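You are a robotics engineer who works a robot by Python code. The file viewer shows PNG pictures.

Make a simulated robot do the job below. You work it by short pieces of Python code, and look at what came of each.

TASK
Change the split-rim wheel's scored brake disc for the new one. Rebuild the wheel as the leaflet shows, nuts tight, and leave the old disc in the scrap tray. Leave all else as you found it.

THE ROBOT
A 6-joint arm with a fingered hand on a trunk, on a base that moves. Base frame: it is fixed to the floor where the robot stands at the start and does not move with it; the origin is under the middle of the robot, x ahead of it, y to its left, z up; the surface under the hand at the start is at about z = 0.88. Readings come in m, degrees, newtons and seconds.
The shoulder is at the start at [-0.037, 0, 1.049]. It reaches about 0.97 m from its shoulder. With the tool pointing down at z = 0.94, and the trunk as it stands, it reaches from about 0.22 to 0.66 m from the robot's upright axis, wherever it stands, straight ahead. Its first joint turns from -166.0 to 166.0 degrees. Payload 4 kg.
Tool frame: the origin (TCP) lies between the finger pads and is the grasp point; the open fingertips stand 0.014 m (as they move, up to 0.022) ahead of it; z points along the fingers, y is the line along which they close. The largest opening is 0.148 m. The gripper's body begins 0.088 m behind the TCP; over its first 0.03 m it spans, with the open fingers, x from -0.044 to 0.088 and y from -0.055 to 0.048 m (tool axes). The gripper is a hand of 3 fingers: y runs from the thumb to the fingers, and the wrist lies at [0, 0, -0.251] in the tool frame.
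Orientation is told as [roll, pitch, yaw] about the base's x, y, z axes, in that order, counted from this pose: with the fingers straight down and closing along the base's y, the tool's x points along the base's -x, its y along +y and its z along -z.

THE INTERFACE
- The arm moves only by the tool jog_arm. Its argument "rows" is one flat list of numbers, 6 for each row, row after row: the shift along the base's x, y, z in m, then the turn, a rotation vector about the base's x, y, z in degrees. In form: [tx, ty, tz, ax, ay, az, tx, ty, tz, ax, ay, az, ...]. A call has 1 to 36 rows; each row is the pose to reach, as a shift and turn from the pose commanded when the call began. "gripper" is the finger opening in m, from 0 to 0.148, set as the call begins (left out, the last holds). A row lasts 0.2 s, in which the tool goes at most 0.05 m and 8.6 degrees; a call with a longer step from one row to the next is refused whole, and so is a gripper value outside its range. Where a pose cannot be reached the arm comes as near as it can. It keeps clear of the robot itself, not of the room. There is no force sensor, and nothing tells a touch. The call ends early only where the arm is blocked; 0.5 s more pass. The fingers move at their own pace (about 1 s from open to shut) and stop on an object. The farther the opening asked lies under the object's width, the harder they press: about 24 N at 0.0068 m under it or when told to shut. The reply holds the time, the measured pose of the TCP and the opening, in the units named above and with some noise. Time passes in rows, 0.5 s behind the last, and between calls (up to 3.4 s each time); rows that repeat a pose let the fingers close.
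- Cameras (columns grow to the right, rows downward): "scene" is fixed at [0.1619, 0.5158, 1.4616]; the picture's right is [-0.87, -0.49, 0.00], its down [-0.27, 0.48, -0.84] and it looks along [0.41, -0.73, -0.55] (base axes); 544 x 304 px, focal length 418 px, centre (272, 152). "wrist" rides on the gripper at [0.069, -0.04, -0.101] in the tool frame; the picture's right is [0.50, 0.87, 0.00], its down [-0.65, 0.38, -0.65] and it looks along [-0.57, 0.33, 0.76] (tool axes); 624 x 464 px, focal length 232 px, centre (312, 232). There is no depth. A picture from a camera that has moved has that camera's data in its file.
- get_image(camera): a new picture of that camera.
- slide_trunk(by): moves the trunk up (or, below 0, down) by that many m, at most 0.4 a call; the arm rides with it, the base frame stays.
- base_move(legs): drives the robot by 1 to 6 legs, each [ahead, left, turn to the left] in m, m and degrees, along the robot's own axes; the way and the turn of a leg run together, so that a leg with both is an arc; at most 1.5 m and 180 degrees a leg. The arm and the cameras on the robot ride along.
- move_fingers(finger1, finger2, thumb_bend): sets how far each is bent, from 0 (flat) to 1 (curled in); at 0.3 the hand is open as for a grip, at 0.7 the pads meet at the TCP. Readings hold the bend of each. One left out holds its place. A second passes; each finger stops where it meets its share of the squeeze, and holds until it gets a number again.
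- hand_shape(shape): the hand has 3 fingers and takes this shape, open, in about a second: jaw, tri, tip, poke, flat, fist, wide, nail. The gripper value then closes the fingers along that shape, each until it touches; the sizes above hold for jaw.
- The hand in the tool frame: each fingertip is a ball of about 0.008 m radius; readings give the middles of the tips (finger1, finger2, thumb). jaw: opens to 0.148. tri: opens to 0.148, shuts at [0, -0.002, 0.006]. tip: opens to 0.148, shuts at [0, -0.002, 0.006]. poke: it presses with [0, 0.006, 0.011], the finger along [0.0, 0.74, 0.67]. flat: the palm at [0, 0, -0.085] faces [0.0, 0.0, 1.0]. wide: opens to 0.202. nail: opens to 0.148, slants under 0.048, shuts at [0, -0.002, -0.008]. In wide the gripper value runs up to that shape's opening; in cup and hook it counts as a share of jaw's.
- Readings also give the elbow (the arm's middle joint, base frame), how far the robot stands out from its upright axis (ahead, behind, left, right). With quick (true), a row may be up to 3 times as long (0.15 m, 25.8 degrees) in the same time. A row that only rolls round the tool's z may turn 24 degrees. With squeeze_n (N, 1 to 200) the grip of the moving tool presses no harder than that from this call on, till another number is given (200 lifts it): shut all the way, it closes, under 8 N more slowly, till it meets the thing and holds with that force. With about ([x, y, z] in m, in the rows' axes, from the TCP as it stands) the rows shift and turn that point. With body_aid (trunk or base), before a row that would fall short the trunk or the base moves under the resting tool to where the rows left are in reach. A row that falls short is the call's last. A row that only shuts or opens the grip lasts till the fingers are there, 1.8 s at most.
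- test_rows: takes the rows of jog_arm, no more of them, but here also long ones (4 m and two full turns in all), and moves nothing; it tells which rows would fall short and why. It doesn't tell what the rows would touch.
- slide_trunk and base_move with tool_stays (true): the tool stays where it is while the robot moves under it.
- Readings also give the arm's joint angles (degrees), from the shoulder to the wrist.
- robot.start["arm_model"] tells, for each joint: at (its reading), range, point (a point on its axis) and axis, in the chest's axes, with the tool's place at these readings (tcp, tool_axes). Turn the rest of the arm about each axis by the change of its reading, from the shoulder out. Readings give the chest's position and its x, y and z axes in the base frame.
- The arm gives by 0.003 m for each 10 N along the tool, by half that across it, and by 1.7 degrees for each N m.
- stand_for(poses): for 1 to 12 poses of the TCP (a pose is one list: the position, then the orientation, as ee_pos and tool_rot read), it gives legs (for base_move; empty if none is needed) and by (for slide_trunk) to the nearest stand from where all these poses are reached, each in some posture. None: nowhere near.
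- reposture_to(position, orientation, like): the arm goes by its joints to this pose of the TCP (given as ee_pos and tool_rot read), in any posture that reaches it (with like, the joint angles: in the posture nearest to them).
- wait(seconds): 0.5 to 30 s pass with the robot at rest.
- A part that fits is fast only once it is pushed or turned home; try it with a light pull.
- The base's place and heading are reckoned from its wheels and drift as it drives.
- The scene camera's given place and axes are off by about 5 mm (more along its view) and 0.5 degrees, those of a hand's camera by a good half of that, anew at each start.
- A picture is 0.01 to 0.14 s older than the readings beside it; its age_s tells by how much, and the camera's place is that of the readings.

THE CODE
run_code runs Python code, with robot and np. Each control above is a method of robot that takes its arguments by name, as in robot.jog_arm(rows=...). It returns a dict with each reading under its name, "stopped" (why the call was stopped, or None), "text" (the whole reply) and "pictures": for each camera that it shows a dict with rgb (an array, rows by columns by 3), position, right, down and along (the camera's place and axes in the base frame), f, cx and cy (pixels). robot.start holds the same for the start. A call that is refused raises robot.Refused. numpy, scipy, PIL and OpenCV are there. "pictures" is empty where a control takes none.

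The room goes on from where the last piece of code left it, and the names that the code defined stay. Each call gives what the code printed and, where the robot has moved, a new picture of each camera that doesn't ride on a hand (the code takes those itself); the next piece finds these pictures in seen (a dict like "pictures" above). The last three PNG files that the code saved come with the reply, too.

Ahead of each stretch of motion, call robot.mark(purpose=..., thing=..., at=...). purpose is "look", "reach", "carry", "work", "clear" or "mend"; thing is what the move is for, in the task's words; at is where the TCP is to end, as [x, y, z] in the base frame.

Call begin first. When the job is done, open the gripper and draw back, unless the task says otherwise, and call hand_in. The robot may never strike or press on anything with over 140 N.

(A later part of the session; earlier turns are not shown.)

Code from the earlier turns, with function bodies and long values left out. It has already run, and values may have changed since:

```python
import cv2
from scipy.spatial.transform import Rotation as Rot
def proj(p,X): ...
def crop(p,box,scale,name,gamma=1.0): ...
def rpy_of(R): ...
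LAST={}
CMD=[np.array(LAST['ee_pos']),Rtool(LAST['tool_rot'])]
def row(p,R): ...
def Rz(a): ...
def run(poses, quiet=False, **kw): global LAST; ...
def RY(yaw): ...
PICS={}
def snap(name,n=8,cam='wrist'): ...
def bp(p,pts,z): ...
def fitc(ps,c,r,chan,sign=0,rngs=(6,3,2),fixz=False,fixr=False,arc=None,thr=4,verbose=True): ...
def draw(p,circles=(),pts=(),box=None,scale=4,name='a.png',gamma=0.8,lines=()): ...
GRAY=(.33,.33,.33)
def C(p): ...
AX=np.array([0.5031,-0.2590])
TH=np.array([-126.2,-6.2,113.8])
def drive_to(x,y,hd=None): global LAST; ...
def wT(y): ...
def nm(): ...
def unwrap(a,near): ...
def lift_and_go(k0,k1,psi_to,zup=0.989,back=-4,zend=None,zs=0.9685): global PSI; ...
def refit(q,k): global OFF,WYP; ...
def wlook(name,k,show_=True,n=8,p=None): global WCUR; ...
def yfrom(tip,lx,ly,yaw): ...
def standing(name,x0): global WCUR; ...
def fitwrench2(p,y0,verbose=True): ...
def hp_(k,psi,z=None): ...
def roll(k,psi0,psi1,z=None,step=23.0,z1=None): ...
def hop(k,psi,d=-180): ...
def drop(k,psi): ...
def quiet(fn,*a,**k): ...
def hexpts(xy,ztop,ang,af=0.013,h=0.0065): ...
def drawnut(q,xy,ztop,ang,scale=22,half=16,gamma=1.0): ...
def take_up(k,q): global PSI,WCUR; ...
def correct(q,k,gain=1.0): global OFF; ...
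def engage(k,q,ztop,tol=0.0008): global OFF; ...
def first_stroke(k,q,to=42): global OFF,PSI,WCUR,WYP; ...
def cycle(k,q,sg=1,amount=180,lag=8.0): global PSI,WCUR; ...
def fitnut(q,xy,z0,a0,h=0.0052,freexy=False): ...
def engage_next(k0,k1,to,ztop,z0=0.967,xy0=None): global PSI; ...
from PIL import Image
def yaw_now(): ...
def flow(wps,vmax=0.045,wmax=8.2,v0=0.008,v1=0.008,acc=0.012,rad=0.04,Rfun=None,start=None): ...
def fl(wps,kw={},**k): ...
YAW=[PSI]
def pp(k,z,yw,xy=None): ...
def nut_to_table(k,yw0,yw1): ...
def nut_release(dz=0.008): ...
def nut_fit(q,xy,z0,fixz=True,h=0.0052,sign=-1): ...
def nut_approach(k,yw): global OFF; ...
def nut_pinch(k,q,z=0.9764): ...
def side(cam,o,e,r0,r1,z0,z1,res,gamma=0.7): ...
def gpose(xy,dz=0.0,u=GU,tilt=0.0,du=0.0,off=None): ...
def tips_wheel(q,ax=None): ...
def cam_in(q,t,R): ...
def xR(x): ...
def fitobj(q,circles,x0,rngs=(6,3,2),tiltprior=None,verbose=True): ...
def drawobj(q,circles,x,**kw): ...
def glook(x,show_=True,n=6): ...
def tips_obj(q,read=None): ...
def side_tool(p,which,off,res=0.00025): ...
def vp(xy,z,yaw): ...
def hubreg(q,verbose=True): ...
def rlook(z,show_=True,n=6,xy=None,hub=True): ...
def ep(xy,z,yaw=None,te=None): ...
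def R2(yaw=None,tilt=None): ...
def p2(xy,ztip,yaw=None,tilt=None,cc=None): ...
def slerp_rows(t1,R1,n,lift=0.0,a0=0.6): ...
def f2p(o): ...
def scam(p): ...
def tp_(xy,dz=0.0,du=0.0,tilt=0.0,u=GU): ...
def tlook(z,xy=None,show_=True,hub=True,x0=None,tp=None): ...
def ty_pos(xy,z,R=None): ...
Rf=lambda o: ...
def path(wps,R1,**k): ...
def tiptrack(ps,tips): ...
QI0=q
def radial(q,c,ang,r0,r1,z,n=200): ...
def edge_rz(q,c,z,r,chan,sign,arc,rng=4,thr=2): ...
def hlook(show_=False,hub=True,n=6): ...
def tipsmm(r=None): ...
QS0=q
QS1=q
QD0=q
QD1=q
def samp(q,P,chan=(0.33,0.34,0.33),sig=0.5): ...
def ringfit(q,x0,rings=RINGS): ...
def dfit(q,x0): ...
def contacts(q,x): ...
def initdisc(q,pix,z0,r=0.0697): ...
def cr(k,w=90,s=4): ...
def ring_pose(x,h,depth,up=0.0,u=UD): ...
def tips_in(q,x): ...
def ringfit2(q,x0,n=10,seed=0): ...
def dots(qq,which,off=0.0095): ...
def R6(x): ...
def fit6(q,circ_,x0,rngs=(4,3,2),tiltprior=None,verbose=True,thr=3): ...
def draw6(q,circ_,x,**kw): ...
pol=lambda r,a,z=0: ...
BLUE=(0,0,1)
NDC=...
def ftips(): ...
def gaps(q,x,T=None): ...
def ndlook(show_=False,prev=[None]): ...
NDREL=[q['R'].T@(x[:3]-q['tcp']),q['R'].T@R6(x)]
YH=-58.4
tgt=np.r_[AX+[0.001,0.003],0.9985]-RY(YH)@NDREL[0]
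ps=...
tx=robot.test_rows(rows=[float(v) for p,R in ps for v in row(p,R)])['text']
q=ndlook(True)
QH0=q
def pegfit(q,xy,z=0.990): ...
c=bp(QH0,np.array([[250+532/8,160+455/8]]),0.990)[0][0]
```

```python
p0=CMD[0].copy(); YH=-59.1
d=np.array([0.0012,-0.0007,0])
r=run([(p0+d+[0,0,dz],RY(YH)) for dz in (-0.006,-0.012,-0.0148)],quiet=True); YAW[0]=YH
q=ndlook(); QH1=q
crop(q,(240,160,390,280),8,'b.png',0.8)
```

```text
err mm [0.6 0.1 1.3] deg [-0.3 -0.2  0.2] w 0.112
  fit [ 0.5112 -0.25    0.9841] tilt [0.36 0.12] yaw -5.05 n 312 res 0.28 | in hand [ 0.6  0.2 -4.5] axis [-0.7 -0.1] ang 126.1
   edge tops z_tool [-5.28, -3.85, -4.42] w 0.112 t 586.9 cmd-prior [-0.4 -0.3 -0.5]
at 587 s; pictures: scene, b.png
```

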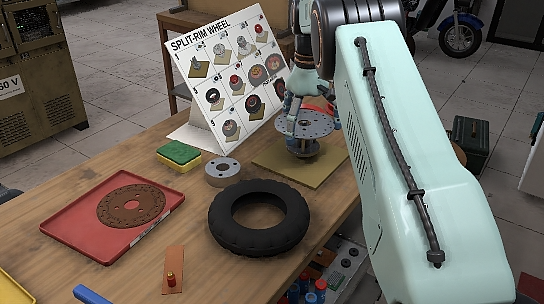

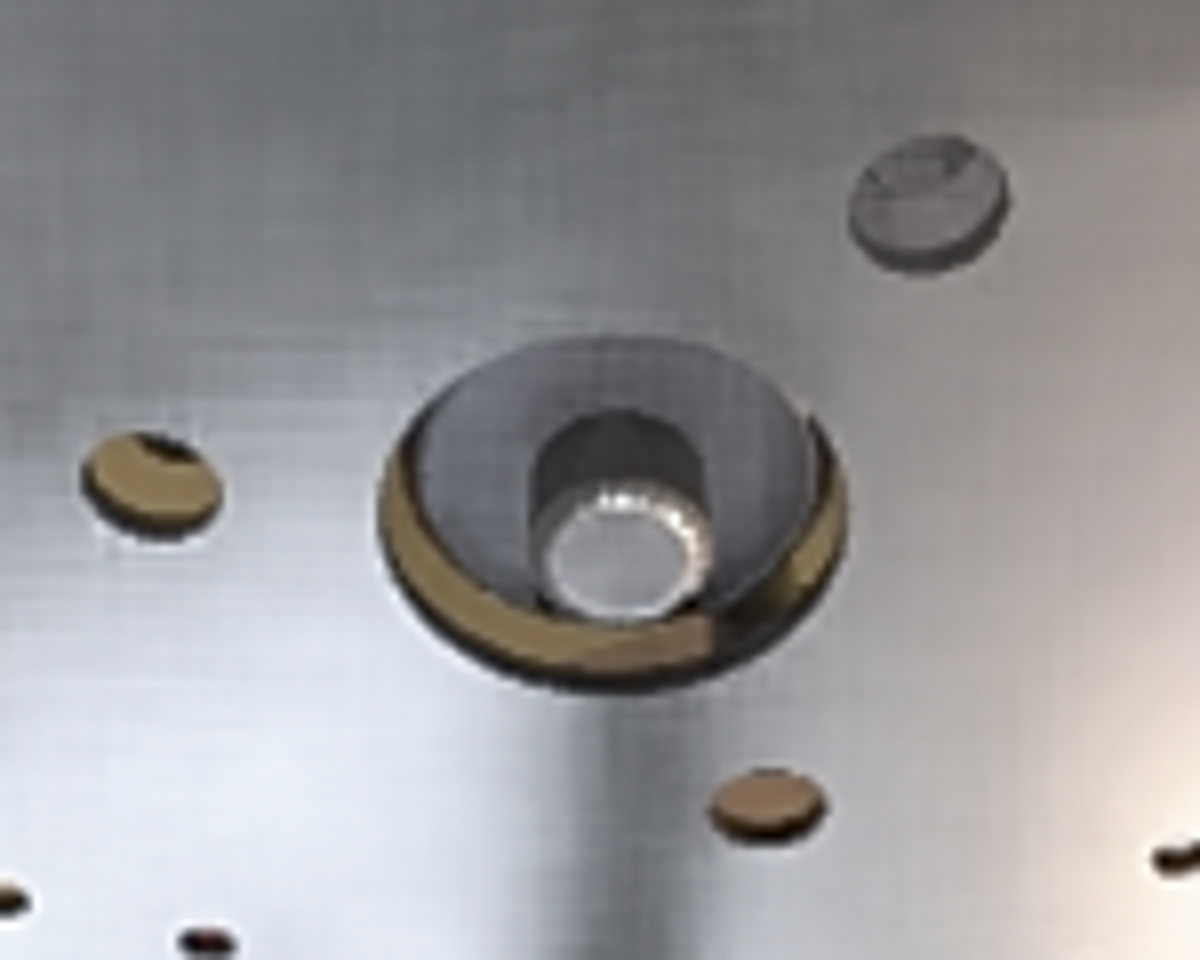

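```python
TH=[-125.2,-5.3,114.7]
def hubpeg(q,xy,z=0.9885):
    x,E=fitc([q],np.r_[xy,z],0.0043,GRAY,0,fixz=True,fixr=True,rngs=(2.5,1.5,1.2),verbose=False,thr=2); return x[:2]
def hubspig(q,xy,z=0.9780,arc=None):
    x,E=fitc([q],np.r_[xy,z],0.0138,GRAY,0,fixz=True,fixr=True,rngs=(2.5,1.5,1.5),verbose=False,arc=arc); return x[:2]
for qq in (QD0,QS0,QI0): print(np.round(hubpeg(qq,AX),4),np.round(hubspig(qq,AX),4))
x=QH1['x']; c=hubpeg(QH1,x[:2]); c2=hubspig(QH1,x[:2],arc=(-130,70)); print('disc',np.round(x,4),'peg',np.round(c,4),'spigot',np.round(c2,4))
th_=np.radians(np.arange(0,360,12))
def ringpts(c,r): return [np.array(c)+[r*np.cos(t),r*np.sin(t),0] for t in th_]
def hubdraw(q,c,box=(240,160,390,280),scale=8,name='a.png',extra=()):
    im=draw(q,box=box,scale=scale,name=None)
    P=ringpts(np.r_[c,0.9885],0.0043)+ringpts(np.r_[c,0.978],0.0055)+ringpts(np.r_[c,0.977],0.015)
    for a in TH: P+=ringpts(np.r_[c+pol(0.03,a)[:2],0.977],0.0027)+ringpts(np.r_[c+pol(0.03,a)[:2],0.975],0.004)
    for u in (proj(q,np.array(P+list(extra)))-box[:2])*scale: cv2.circle(im,tuple(np.round(u).astype(int)),1,(0,255,0),-1)
    Image.fromarray(im).save(name)
hubdraw(QH1,x[:2]); hubdraw(QI0,np.array([0.5088,-0.2533]),box=(230,150,400,290),scale=7,name='b.png')
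```

```text
[ 0.5079 -0.2529] [ 0.5086 -0.2528]
[ 0.507  -0.2521] [ 0.5093 -0.2531]
[ 0.5078 -0.2526] [ 0.5089 -0.2529]
disc [ 0.5112 -0.25    0.9841  0.3647  0.1191 -5.0463] peg [ 0.5105 -0.2494] spigot [ 0.5122 -0.2495]
at 587 s; pictures: a.png, b.png
```

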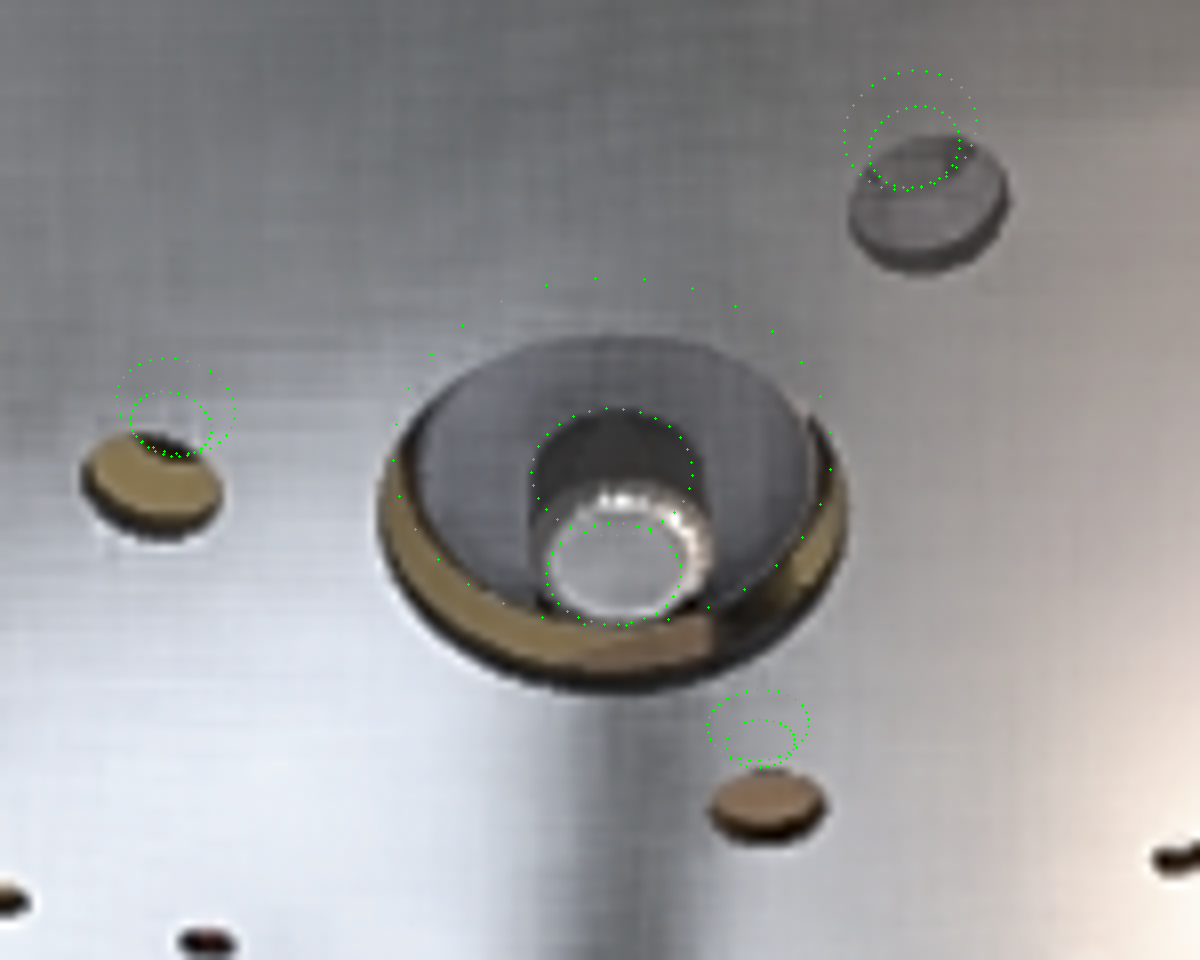

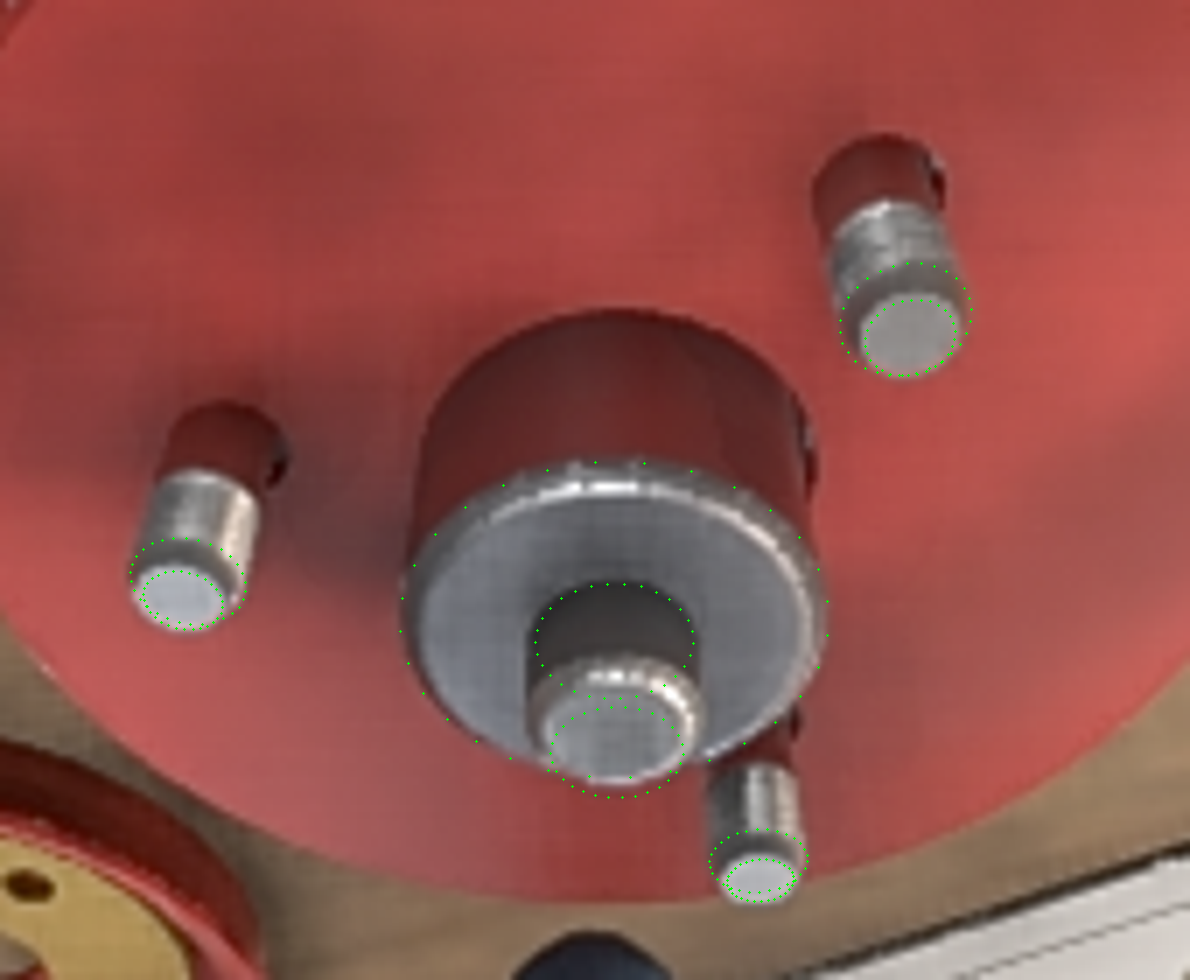

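```python
p0=CMD[0].copy(); d=np.array([0.0002,0.0004,0])
r=run([(p0+d+[0,0,dz],CMD[1]) for dz in (-0.003,-0.006,-0.010,-0.014)],quiet=True)
q=ndlook(); QH2=q; x=q['x']; c=hubspig(q,x[:2]); print('hub-disc mm',np.round((c-x[:2])*1000,2))
hubdraw(q,c)
```

```text
err mm [ 0.9 -1.1 -1. ] deg [-0.3 -0.2  0.2] w 0.1127
  fit [ 0.512  -0.2506  0.9689] tilt [0.4  0.11] yaw -4.98 n 310 res 0.26 | in hand [ 0.7  0.1 -4.6] axis [-0.7 -0.1] ang 126.1
   edge tops z_tool [-5.37, -3.9, -4.41] w 0.1127 t 588.0 cmd-prior [-1.2  0.9  0.7]
hub-disc mm [0.43 0.79]
at 588 s; pictures: scene, a.png
```

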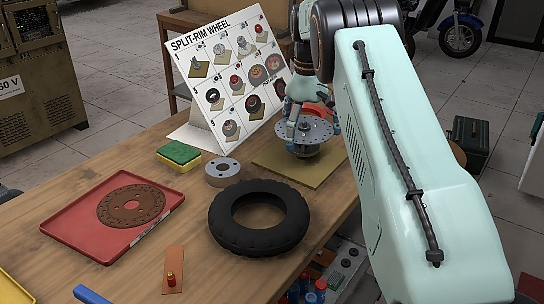

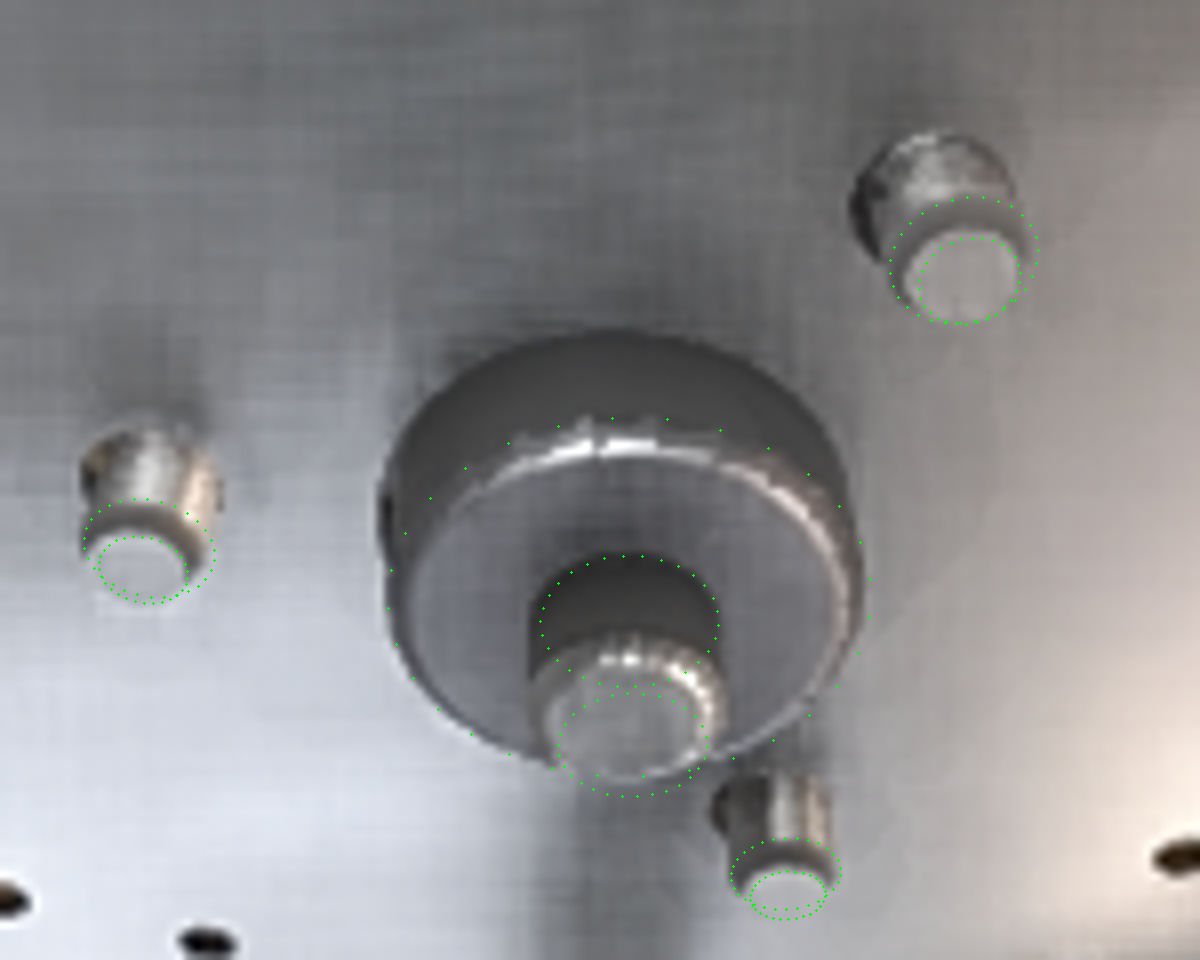

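```python
p0=CMD[0].copy(); d=np.array([0.0003,0.0007,0])
r=run([(p0+d+[0,0,dz],CMD[1]) for dz in (-0.006,-0.016,-0.027,-0.036,-0.041,-0.0438)],quiet=True)
q=ndlook(True); QH3=q; x=q['x']; c=hubspig(q,x[:2]); print('hub-disc mm',np.round((c-x[:2])*1000,2))
```

```text
err mm [ 0.2 -0.1 -0.1] deg [-0.4 -0.1  0.2] w 0.1128
  fit [ 0.5121 -0.2497  0.9272] tilt [ 0.01 -0.08] yaw -4.98 n 260 res 0.22 | in hand [ 0.7  0.  -4.8] axis [-0.4 -0.1] ang 126.1
   edge tops z_tool [-5.38, -4.46, -4.67] w 0.1128 t 589.4 cmd-prior [-1.1  0.6 -1.1]
hub-disc mm [ 1.12 -0.78]
at 589 s; pictures: scene, a.png
```

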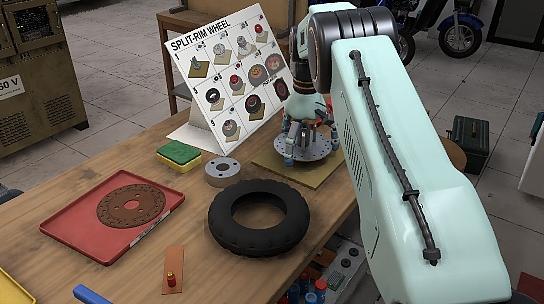

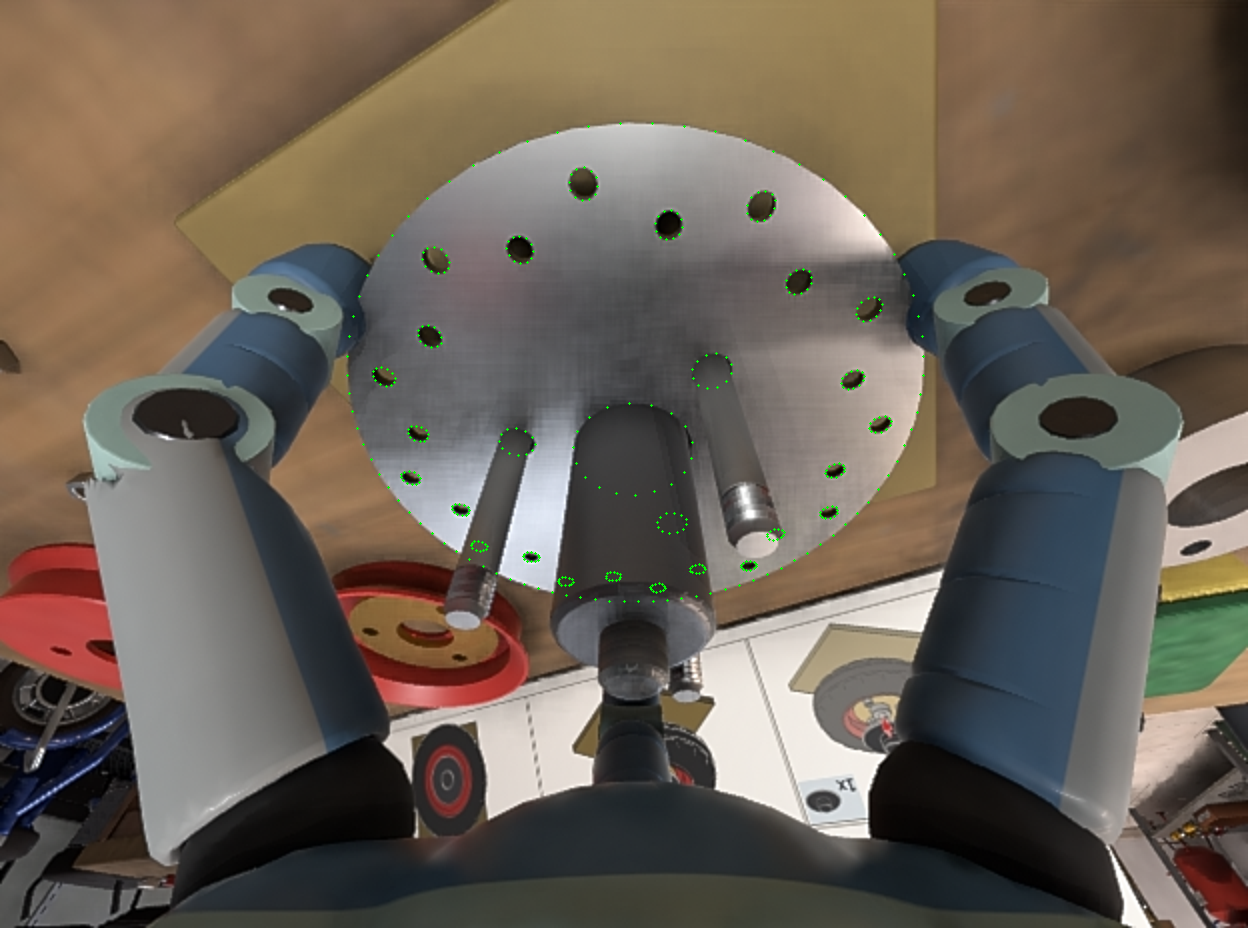

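```python
p0=CMD[0].copy()
robot.mark(purpose='clear',thing='new brake disc',at=[float(v) for v in np.r_[p0[:2],1.01]])
ps=[(p0+[0,0,0.001],CMD[1]),(p0+[0,0,0.002],CMD[1])]; CMD0=CMD[0].copy(); CMD[0]=p0+[0,0,0.002]
ps+=flow([(np.r_[p0[:2],1.012],YH)],v0=0.006,v1=0.015,vmax=0.035); CMD[0]=CMD0
r=run(ps,quiet=True,gripper=0.152)
q=hlook(hub=False); QH4=q
def studfit(q,c,verbose=True):
    st=[]
    for a in TH:
        xx,E=fitc([q],np.r_[c+pol(0.03,a)[:2],0.977],0.0029,GRAY,-1,fixz=True,fixr=True,rngs=(2.5,1.5,1.2),verbose=False,thr=3); st.append(xx[:2])
    st=np.array(st); m=st.mean(0); ang=np.degrees(np.arctan2(*(st-m).T[::-1]))
    if verbose: print('  studs',np.round(m,4),'r',np.round(np.hypot(*(st-m).T),4),'ang',np.round(ang,1))
    return m,ang
x=fit6(q,NDC,[0.512,-0.2497,0.927,0,0,-5],rngs=(5,3,2),tiltprior=0.1); XD_H=x
c=hubspig(q,x[:2]); print('spigot',np.round(c,4),'peg',np.round(hubpeg(q,c),4)); m,ang=studfit(q,c)
hubdraw(q,m,box=(200,30,420,260),scale=4.5)
```

```text
err mm [-2.   0.8 -0.2] deg [-0.4 -0.1  0.2] w 0.1519
  fit [ 0.5124 -0.2497  0.9277] tilt [-0.01 -0.01] yaw -5.02 n 306 res 0.18 | in hand [-1.7  2.1 85. ] axis [-0.4 -0.1] ang 126.1
spigot [ 0.5124 -0.25  ] peg [ 0.5121 -0.2501]
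  studs [ 0.5125 -0.2503] r [0.0303 0.0304 0.0304] ang [-125.1   -5.   115. ]
at 591 s; pictures: scene, a.png
```

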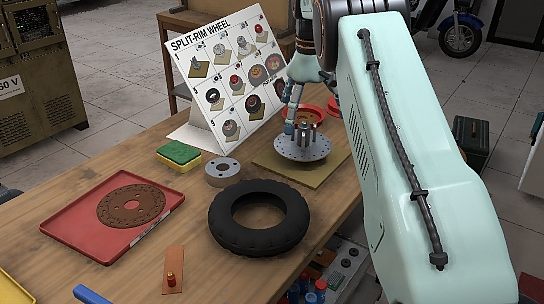

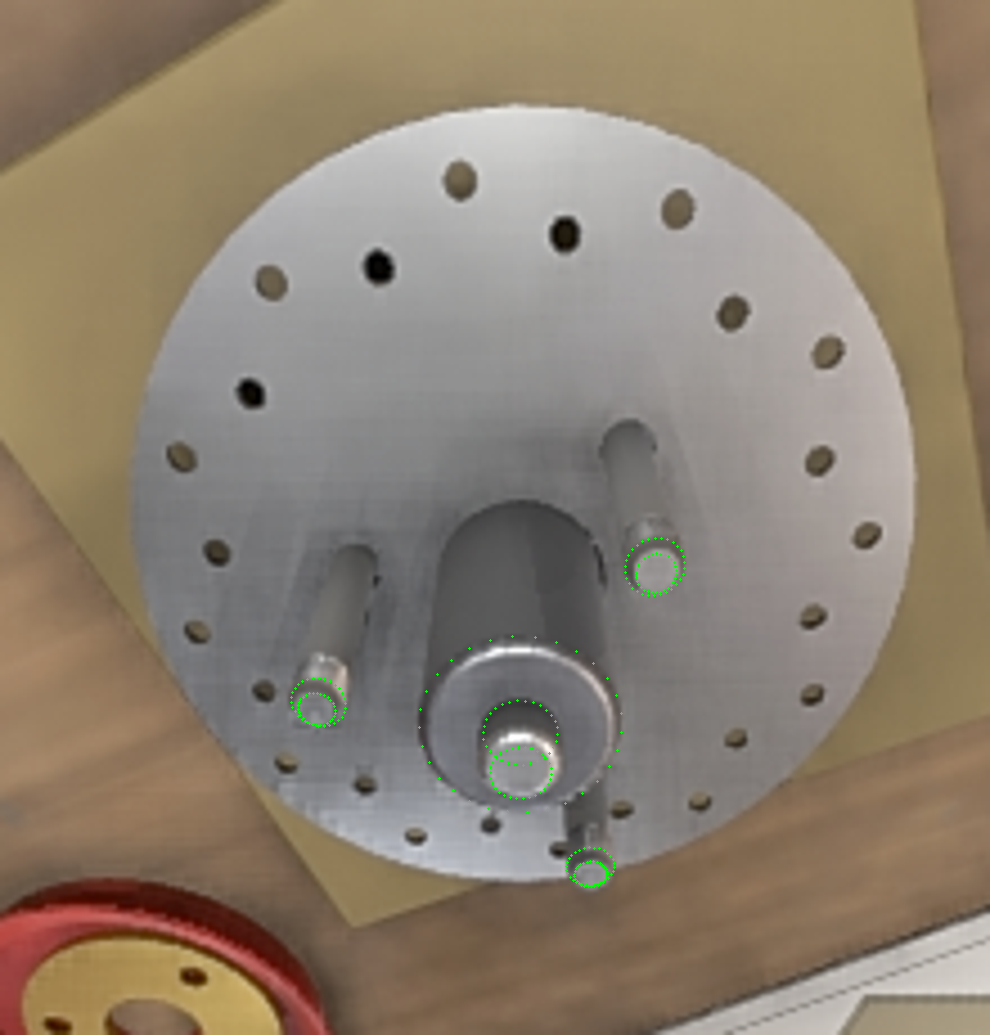

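```python
AX0=AX.copy(); AX=np.array([0.5124,-0.2501]); DRIFT=AX-np.array([0.5086,-0.2530])
a=snap('s_n',8,'scene'); sc=scam(a)
xs,E=fitc([sc],[0.634,-0.0907,0.911],0.04,(-1,0,1),-1,rngs=(3,2,1.5),fixz=True,fixr=True)
xs0,E=fitc([scam(PICS['s_d'])],[0.634,-0.0907,0.911],0.04,(-1,0,1),-1,rngs=(3,2,1.5),fixz=True,fixr=True)
sp=np.array([0.6341,-0.0907])+DRIFT+(xs[:2]-xs0[:2]); print(sp)
p0=CMD[0].copy(); goal=np.r_[sp+[0.0008,-0.0003],0.9045]
robot.mark(purpose='reach',thing='spacer',at=[float(v) for v in goal])
ps=flow([(np.r_[p0[:2]+[0.05,0.065],1.018],YH),(goal+[0,0,0.06],YH),(goal+[0,0,0.015],YH,0.025),(goal,YH,0.012)],v0=0.012,v1=0.005,rad=0.03)
print([np.round(p,3).tolist() for p,R in ps])
r=run(ps,quiet=True,gripper=0.102)
q=hlook(hub=False)
SPH=[(0,0,0,0.040,GRAY,0,90),(0,0,0,0.0156,GRAY,0,36)]+[(*pol(0.030,a),0.0046,GRAY,0,16) for a in (0,120,240)]
x=fit6(q,SPH,[*sp,0.911,0,0,-5],rngs=(8,4,3,2),tiltprior=0.3)
draw6(q,SPH,x,box=(150,80,480,330),scale=3.5,gamma=0.9);
```

```text
circle [ 0.6341 -0.0977  0.911   0.04  ] n [90] med res px 0.13
circle [ 0.6362 -0.0918  0.911   0.04  ] n [63] med res px 0.29
[ 0.63578397 -0.09367489]
[[0.521, -0.237, 1.013], [0.538, -0.215, 1.015], [0.561, -0.185, 1.014], [0.586, -0.155, 1.0], [0.61, -0.125, 0.983], [0.629, -0.103, 0.969], [0.636, -0.094, 0.948], [0.637, -0.094, 0.926], [0.637, -0.094, 0.914], [0.637, -0.094, 0.904]]
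   err mm [ 1.7  0.7 -0.5] deg [-0.4 -0.1  0.2] w 0.1004
  fit [ 0.6358 -0.0913  0.9112] tilt [-0.03 -0.11] yaw -3.06 n 174 res 0.17 | in hand [ 3.3 -0.6 -6.7] axis [-0.3 -0.1] ang 124.2
at 594 s; pictures: scene, a.png
```

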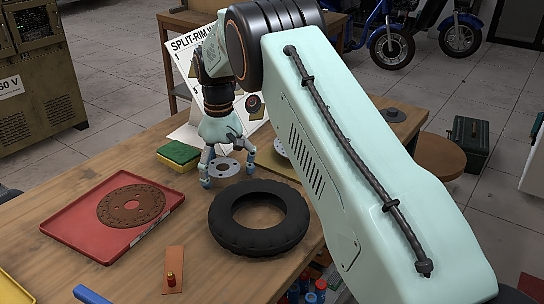

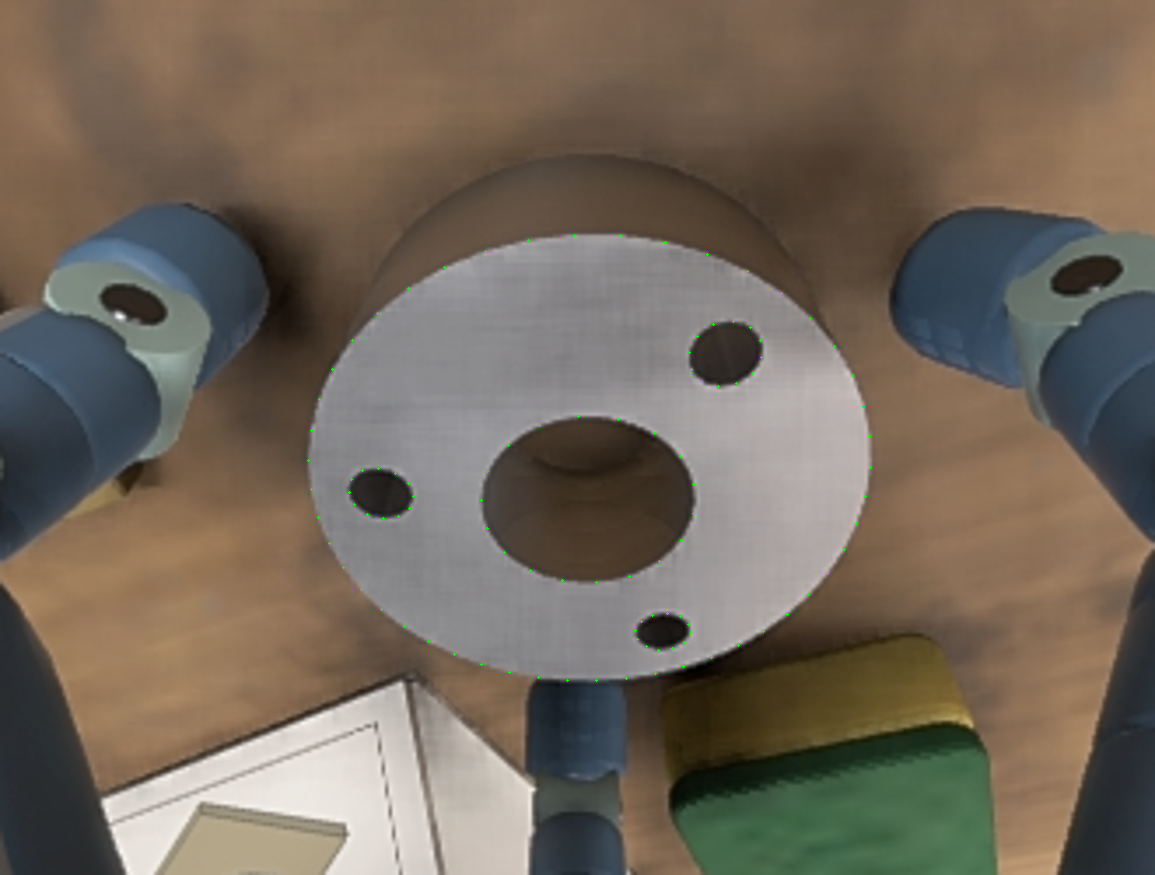

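```python
r=run([(CMD[0]+CMD[1]@[0.002,0.0003,0],CMD[1])],quiet=True,gripper=0.06); print(r['bend'],tipsmm())
q=hlook(hub=False); x=fit6(q,SPH,x,rngs=(6,4,3,2),tiltprior=1)
HREL=[q['R'].T@(x[:3]-q['tcp']),q['R'].T@R6(x)]
def x_of(q,rel):
    Rw=q['R']@rel[1]; n=Rw[:,2]; tl=np.array([-np.degrees(n[1]),np.degrees(n[0])])
    Rz_=Rot.from_rotvec([*tl,0],degrees=True).as_matrix().T@Rw
    return np.r_[q['tcp']+q['R']@rel[0],tl,np.degrees(np.arctan2(Rz_[1,0],Rz_[0,0]))]
def heldlook(model,show_=False,tp=1,rngs=(4,3,2),**kw):
    q=hlook(hub=False); x=fit6(q,model,x_of(q,HREL),rngs=rngs,tiltprior=tp); q['x']=x
    HREL[:]=[q['R'].T@(x[:3]-q['tcp']),q['R'].T@R6(x)]; print('   cmd-prior',np.round((CMD[0]-q['tcp'])*1000,1),'t',LAST['time_s'])
    if show_: draw6(q,model,x,**({'scale':2,'gamma':0.9}|kw))
    return q
def place_pose(c,yaw):
    """hand pose that puts the held part's reference at c, level, with its holes at yaw"""
    R=Rz(yaw)@HREL[1].T; return np.array(c)-R@HREL[0],R
print(place_pose([*AX,1.026],-5.0)[0],rpy_of(place_pose([*AX,1.026],-5.0)[1]))
```

```text
err mm [ 0.5 -0.1 -0.7] deg [-0.3 -0.1  0.2] w 0.0767
[0.49, 0.49, 0.49] [[40.2, 22.5, 5.7], [-39.2, 22.2, 5.6], [0.1, -47.0, 5.7]]
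  fit [ 0.6364 -0.0915  0.9095] tilt [-0.04 -0.23] yaw -3.14 n 174 res 0.19 | in hand [ 0.7 -0.5 -5.9] axis [-0.2 -0.2] ang 124.3
[ 0.51315609 -0.25055397  1.02006664] [ -0.21482414  -0.17499451 -60.74479363]
at 594 s; pictures: scene
```

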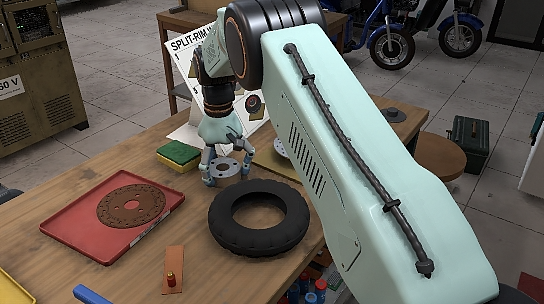

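```python
ROFF=Rot.from_rotvec([0.35,0.15,-0.2],degrees=True).as_matrix()
t1,R1=place_pose([*AX,1.0125],-5.0); t1=t1+[-0.0006,0.0002,0]; R1=ROFF@R1
p0=CMD[0].copy()
robot.mark(purpose='carry',thing='spacer',at=[float(AX[0]),float(AX[1]),0.951])
ps=[(p0+[0,0,0.002],CMD[1])]+path([(p0+[0,0,0.07],0.1,0.03),(np.r_[t1[:2]+[0.045,0.06],1.03],0.8),(np.r_[t1[:2],1.03],1),(t1,1,0.008)],R1,v0=0.008,v1=0.004,rad=0.025,vmax=0.04)
print([np.round(p,3).tolist() for p,R in ps])
r=run(ps,quiet=True)
q=heldlook(SPH); QS4=q
NDN=[(0,0,0,0.070,BLUE,0,70,(95,225))]+[(*pol(0.055,a),0.0025,BLUE,0,8) for a in range(90,240,30)]+[(*pol(0.062,a+15),0.0025,BLUE,0,8) for a in range(90,230,30)]
xd=fit6(q,NDN,XD_H,rngs=(5,4,3,2),tiltprior=0.05)
print('hub - spacer mm',np.round((xd[:2]+[0,-0.0004]-q['x'][:2])*1000,2),'yaw',xd[5]-q['x'][5])
draw6(q,NDN,xd,box=(150,20,480,300),scale=4,gamma=0.9);
```

```text
[[0.636, -0.092, 0.906], [0.636, -0.092, 0.918], [0.636, -0.092, 0.944], [0.631, -0.098, 0.973], [0.612, -0.122, 0.991], [0.589, -0.151, 1.008], [0.566, -0.179, 1.023], [0.543, -0.21, 1.03], [0.525, -0.233, 1.03], [0.515, -0.247, 1.029], [0.513, -0.25, 1.022], [0.513, -0.25, 1.014], [0.513, -0.25, 1.007]]
   err mm [-1.5  1.5  0.1] deg [-0.2  0.1  0.2] w 0.0727
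  fit [ 0.5115 -0.2494  1.013 ] tilt [0.11 0.57] yaw -5.49 n 173 res 0.22 | in hand [ 0.6 -0.3 -6.1] axis [-0.2  0.2] ang 124.8
   cmd-prior [ 0.5 -0.6 -0.3] t 597.4
  fit [ 0.5121 -0.2495  0.9274] tilt [-0.01 -0.01] yaw -5.01 n 150 res 0.10 | in hand [ 0.   0.5 79.5] axis [ 0.2 -0.3] ang 124.3
hub - spacer mm [ 0.6 -0.5] yaw 0.48417640509755167
at 597 s; pictures: scene, a.png
```

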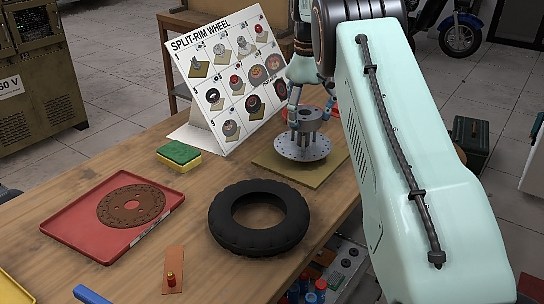

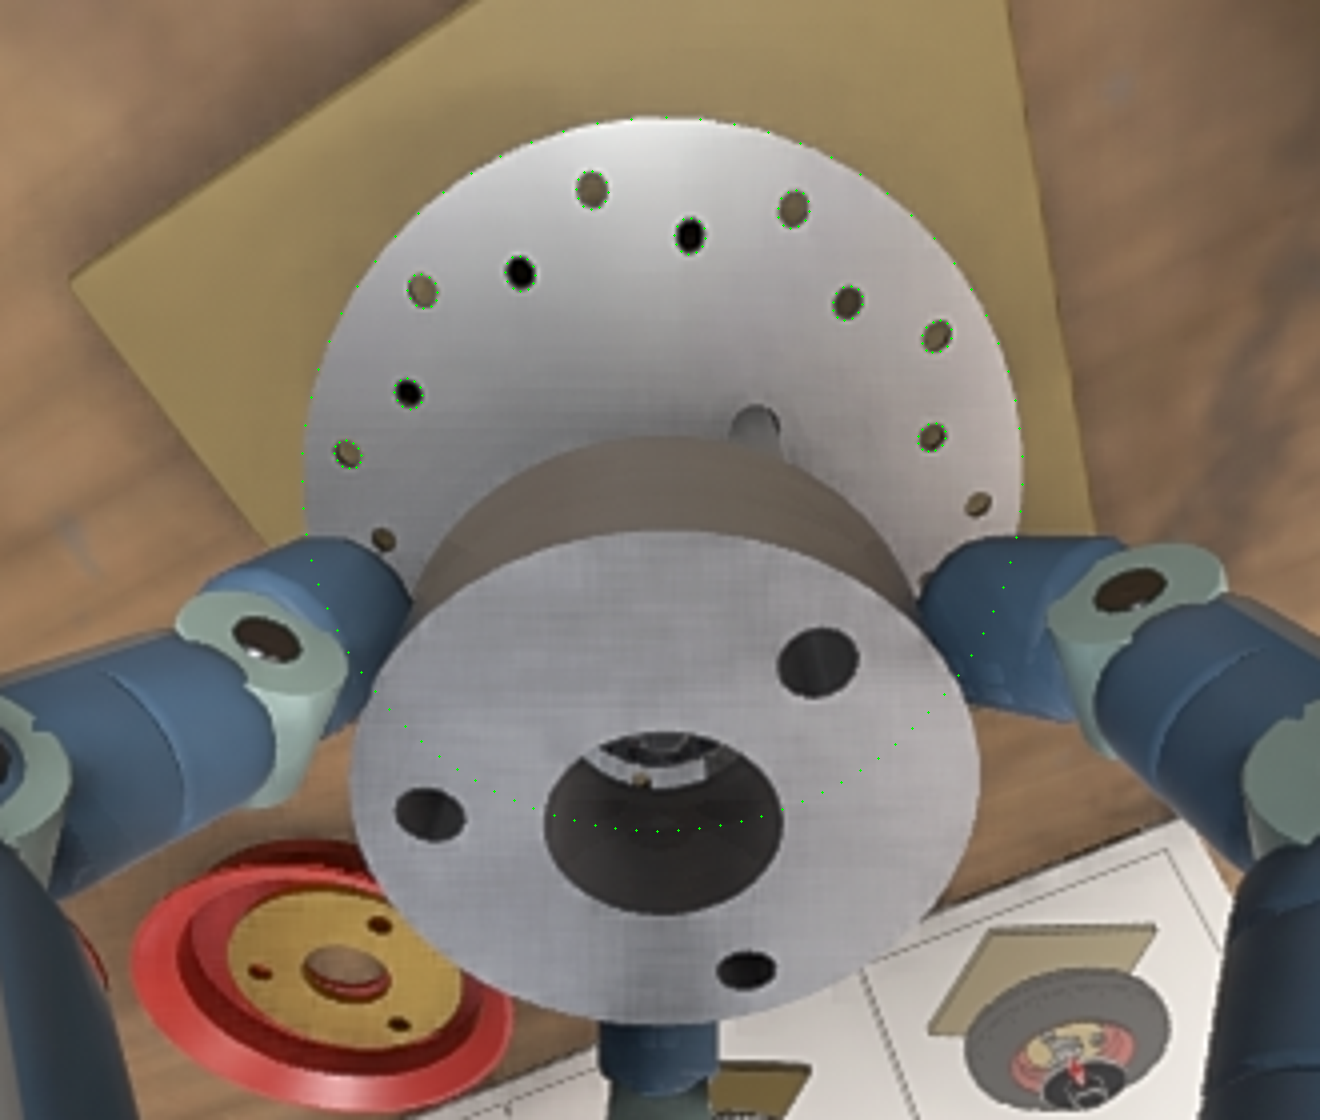

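```python
p0=CMD[0].copy(); R1=Rot.from_rotvec([-0.1,-0.4,0.45],degrees=True).as_matrix()@CMD[1]; d=np.array([0.0007,-0.0005,0])
r=run([(p0+d+[0,0,dz],R1) for dz in (-0.0015,-0.004,-0.008,-0.013)],quiet=True)
q=heldlook(SPH,True,box=(150,20,480,300),scale=4)
xd=fit6(q,NDN,XD_H,rngs=(5,4,3,2),tiltprior=0.05)
print('hub - spacer mm',np.round((xd[:2]+[0,-0.0004]-q['x'][:2])*1000,2),'yaw',xd[5]-q['x'][5],'height over disc',q['x'][2]-xd[2])
```

```text
err mm [ 0.2  0.6 -1.3] deg [-0.2 -0.2 -0.2] w 0.0727
  fit [ 0.5127 -0.2501  0.9982] tilt [-0.08 -0.17] yaw -5.29 n 174 res 0.22 | in hand [ 0.7 -0.5 -6.1] axis [-0.2  0.1] ang 124.6
   cmd-prior [-0.3 -0.3  1.4] t 598.5
  fit [ 0.5128 -0.2497  0.9263] tilt [-0.01 -0.01] yaw -4.99 n 150 res 0.15 | in hand [ 1.5 -0.5 65.8] axis [-0.3  0.2] ang 124.3
hub - spacer mm [0.09 0.06] yaw 0.3052254512518946 height over disc 0.07196405975774778
at 598 s; pictures: scene, a.png
```

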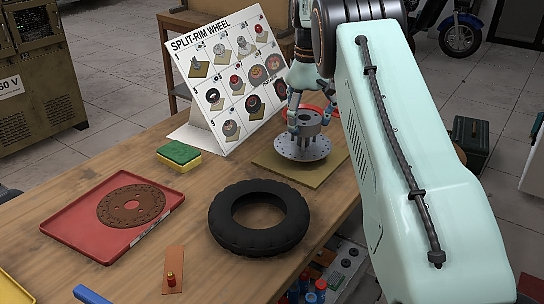

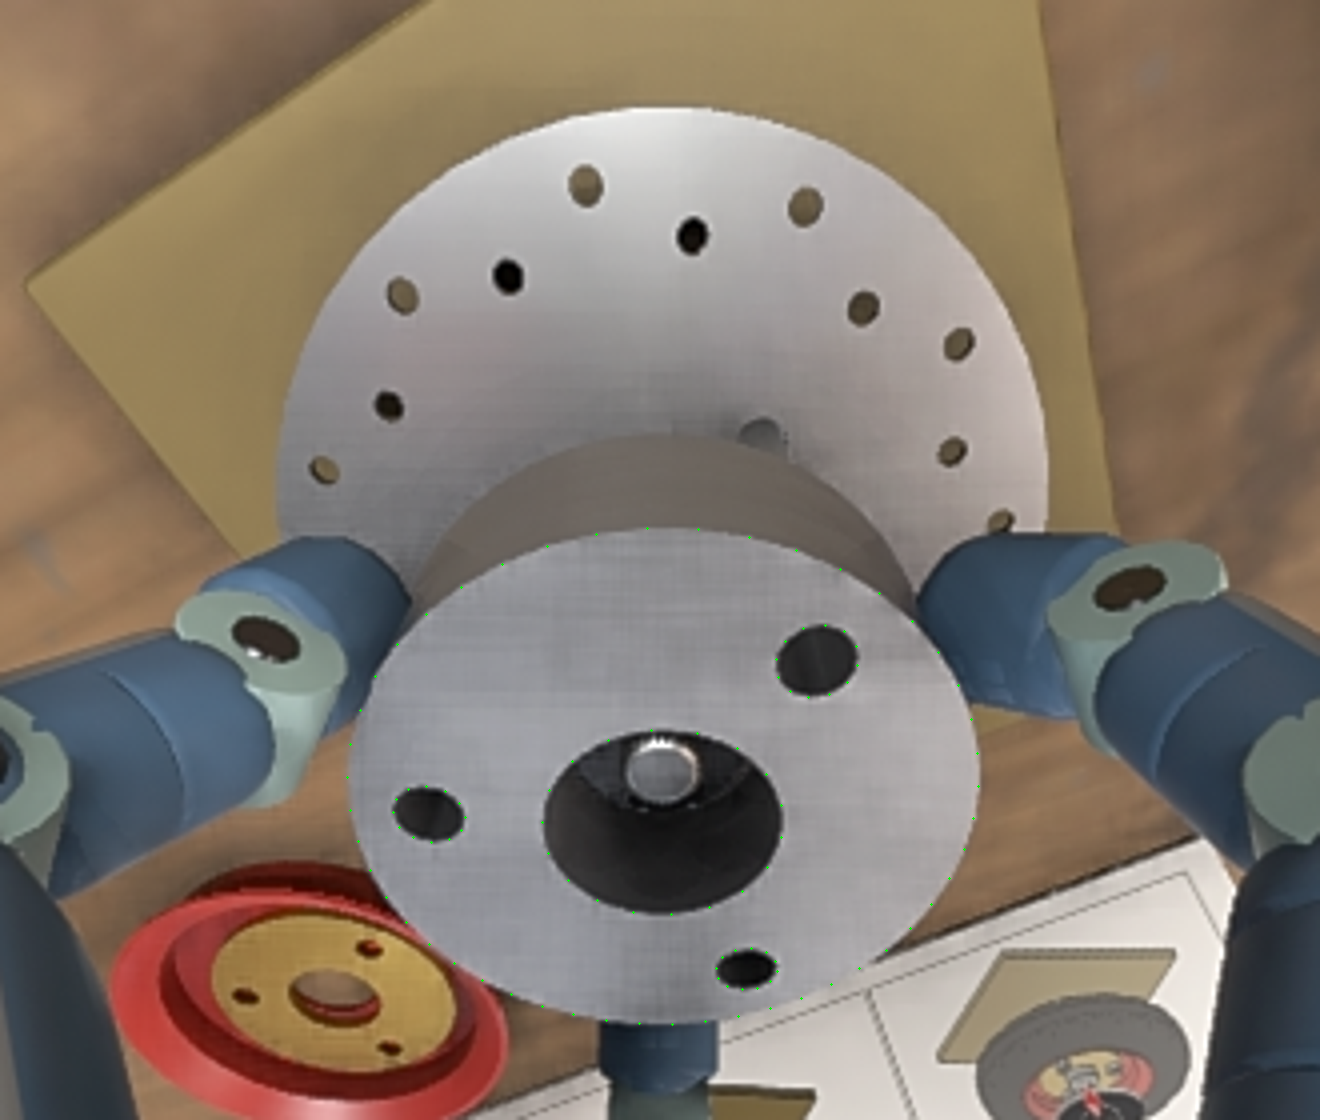

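```python
p0=CMD[0].copy()
r=run([(p0+[0,0,dz],CMD[1]) for dz in (-0.007,-0.018,-0.029,-0.037,-0.041,-0.043)],quiet=True)
q=heldlook(SPH,True,box=(150,20,480,300),scale=4)
xd=fit6(q,NDN,XD_H,rngs=(5,4,3,2),tiltprior=0.05)
print('hub - spacer mm',np.round((xd[:2]+[0,-0.0004]-q['x'][:2])*1000,2),'height over disc',q['x'][2]-xd[2])
x0=fit6(QS1,SPH,[0.5084,-0.2528,0.9564,0,0,-5],tiltprior=1); print(QS1['R'].T@(np.r_[hubspig(QS1,x0[:2]),0.978]-QS1['tcp']))
```

```text
err mm [-1.2  0.8 -0.6] deg [-0.2 -0.1 -0.2] w 0.0728
  fit [ 0.512  -0.2498  0.9568] tilt [-0.23 -0.11] yaw -5.19 n 154 res 0.21 | in hand [ 1.1 -0.8 -6.3] axis [-0.   0.2] ang 124.5
   cmd-prior [ 0.  -0.4  0. ] t 599.9
  fit [ 0.512  -0.2493  0.9267] tilt [-0.01 -0.01] yaw -4.98 n 143 res 0.16 | in hand [ 1.8 -0.6 23.9] axis [-0.3  0.2] ang 124.3
hub - spacer mm [-0.04  0.15] height over disc 0.030159563535065992
  fit [ 0.5084 -0.2528  0.9565] tilt [-0.05 -0.01] yaw -5.27 n 157 res 0.19 | in hand [ 1.3 -1.5 -7.7] axis [ 0.1 -0. ] ang 125.6
[ 0.00047003 -0.0010404  -0.02917197]
at 600 s; pictures: scene, a.png
```

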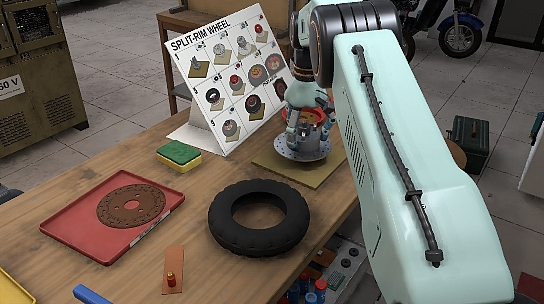

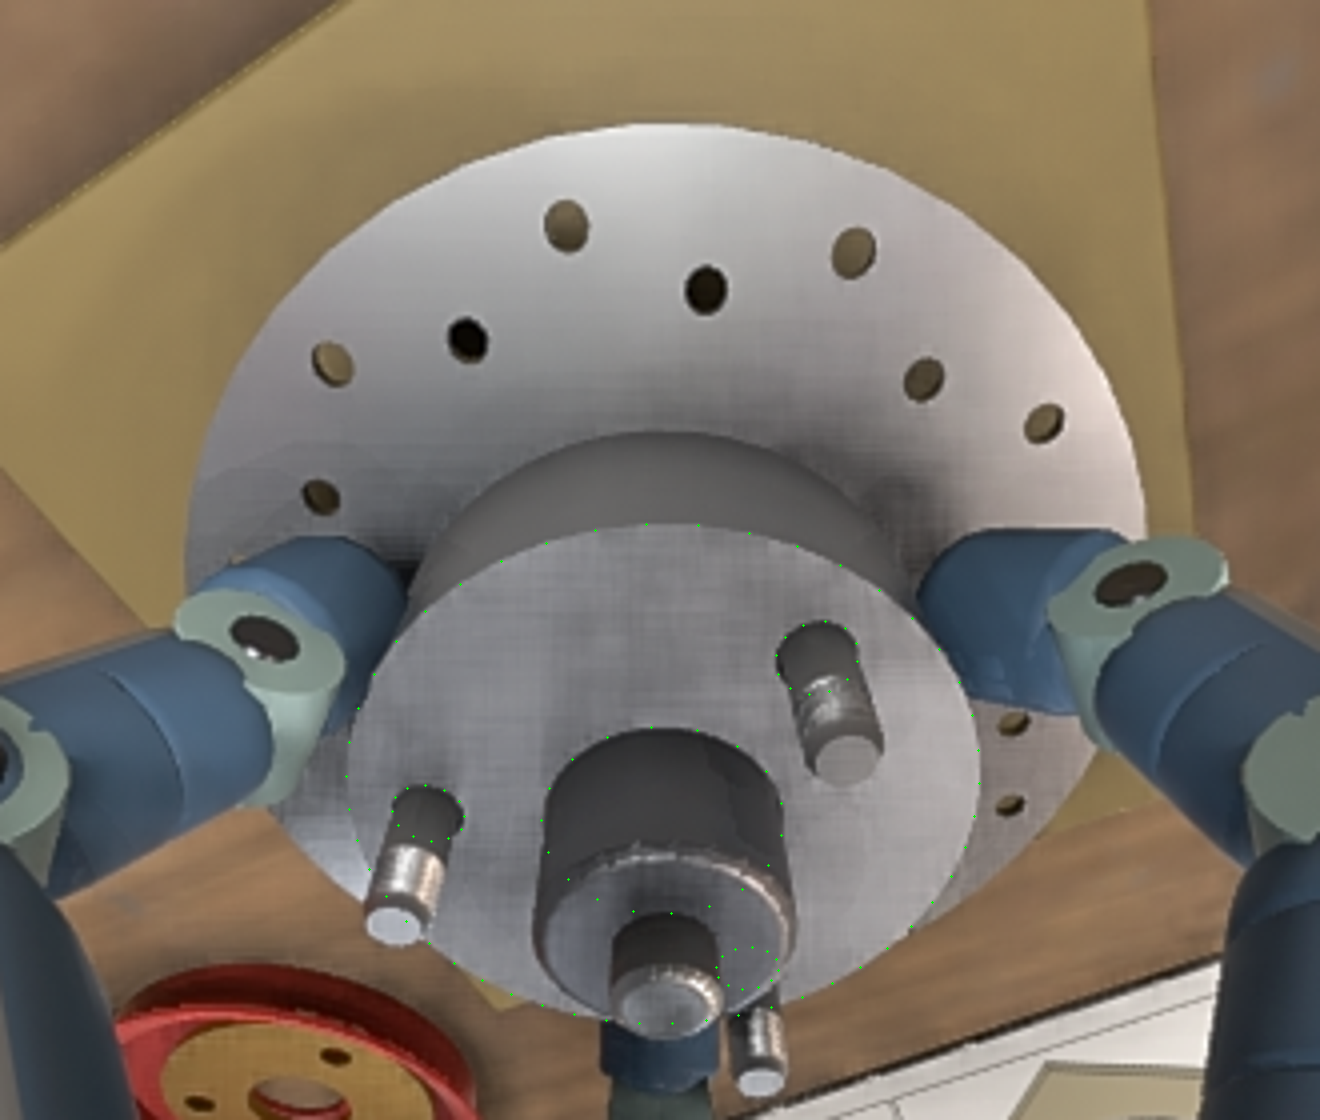

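```python
p0=CMD[0].copy()
robot.mark(purpose='clear',thing='spacer',at=[float(v) for v in np.r_[p0[:2],1.012]])
R1=RY(-60.3)
ps=[(p0+[0,0,0.001],CMD[1])]+path([(np.r_[p0[:2],1.015],1)],R1,v0=0.005,v1=0.015,vmax=0.035)
r=run(ps,quiet=True,gripper=0.128)
q=hlook(hub=False); QH5=q
robot.mark(purpose='reach',thing='inner rim half',at=[0.521,-0.559,0.904])
r=drive_to(0.082,-0.068)
q=hlook(hub=False); draw(q,scale=2,name='a.png'); print(CMD[0],rpy_of(CMD[1]))
```

```text
err mm [ 0.5 -1.3 -0.2] deg [ 0.  -0.2  0.1] w 0.1278
t 605.3 stopped None pos [0.4684, -0.625, 1.0143] rot [0.2, 0.0, -60.6] w 0.128 bend [0.35, 0.36, 0.36]
   q [56.2, 57.4, 0.0, 41.8, 5.1, 77.7, -85.9] base [0.0831, -0.0618, 0.7] trunk [-0.299, 0.018] out [0.456, 0.26, 0.353, 0.621]
   aim - reading mm [-0.5  0.4 -0. ]
[ 0.46792489 -0.62459351  1.0142664 ] [  0.2   0.  -60.6]
at 605 s; pictures: scene, a.png
```

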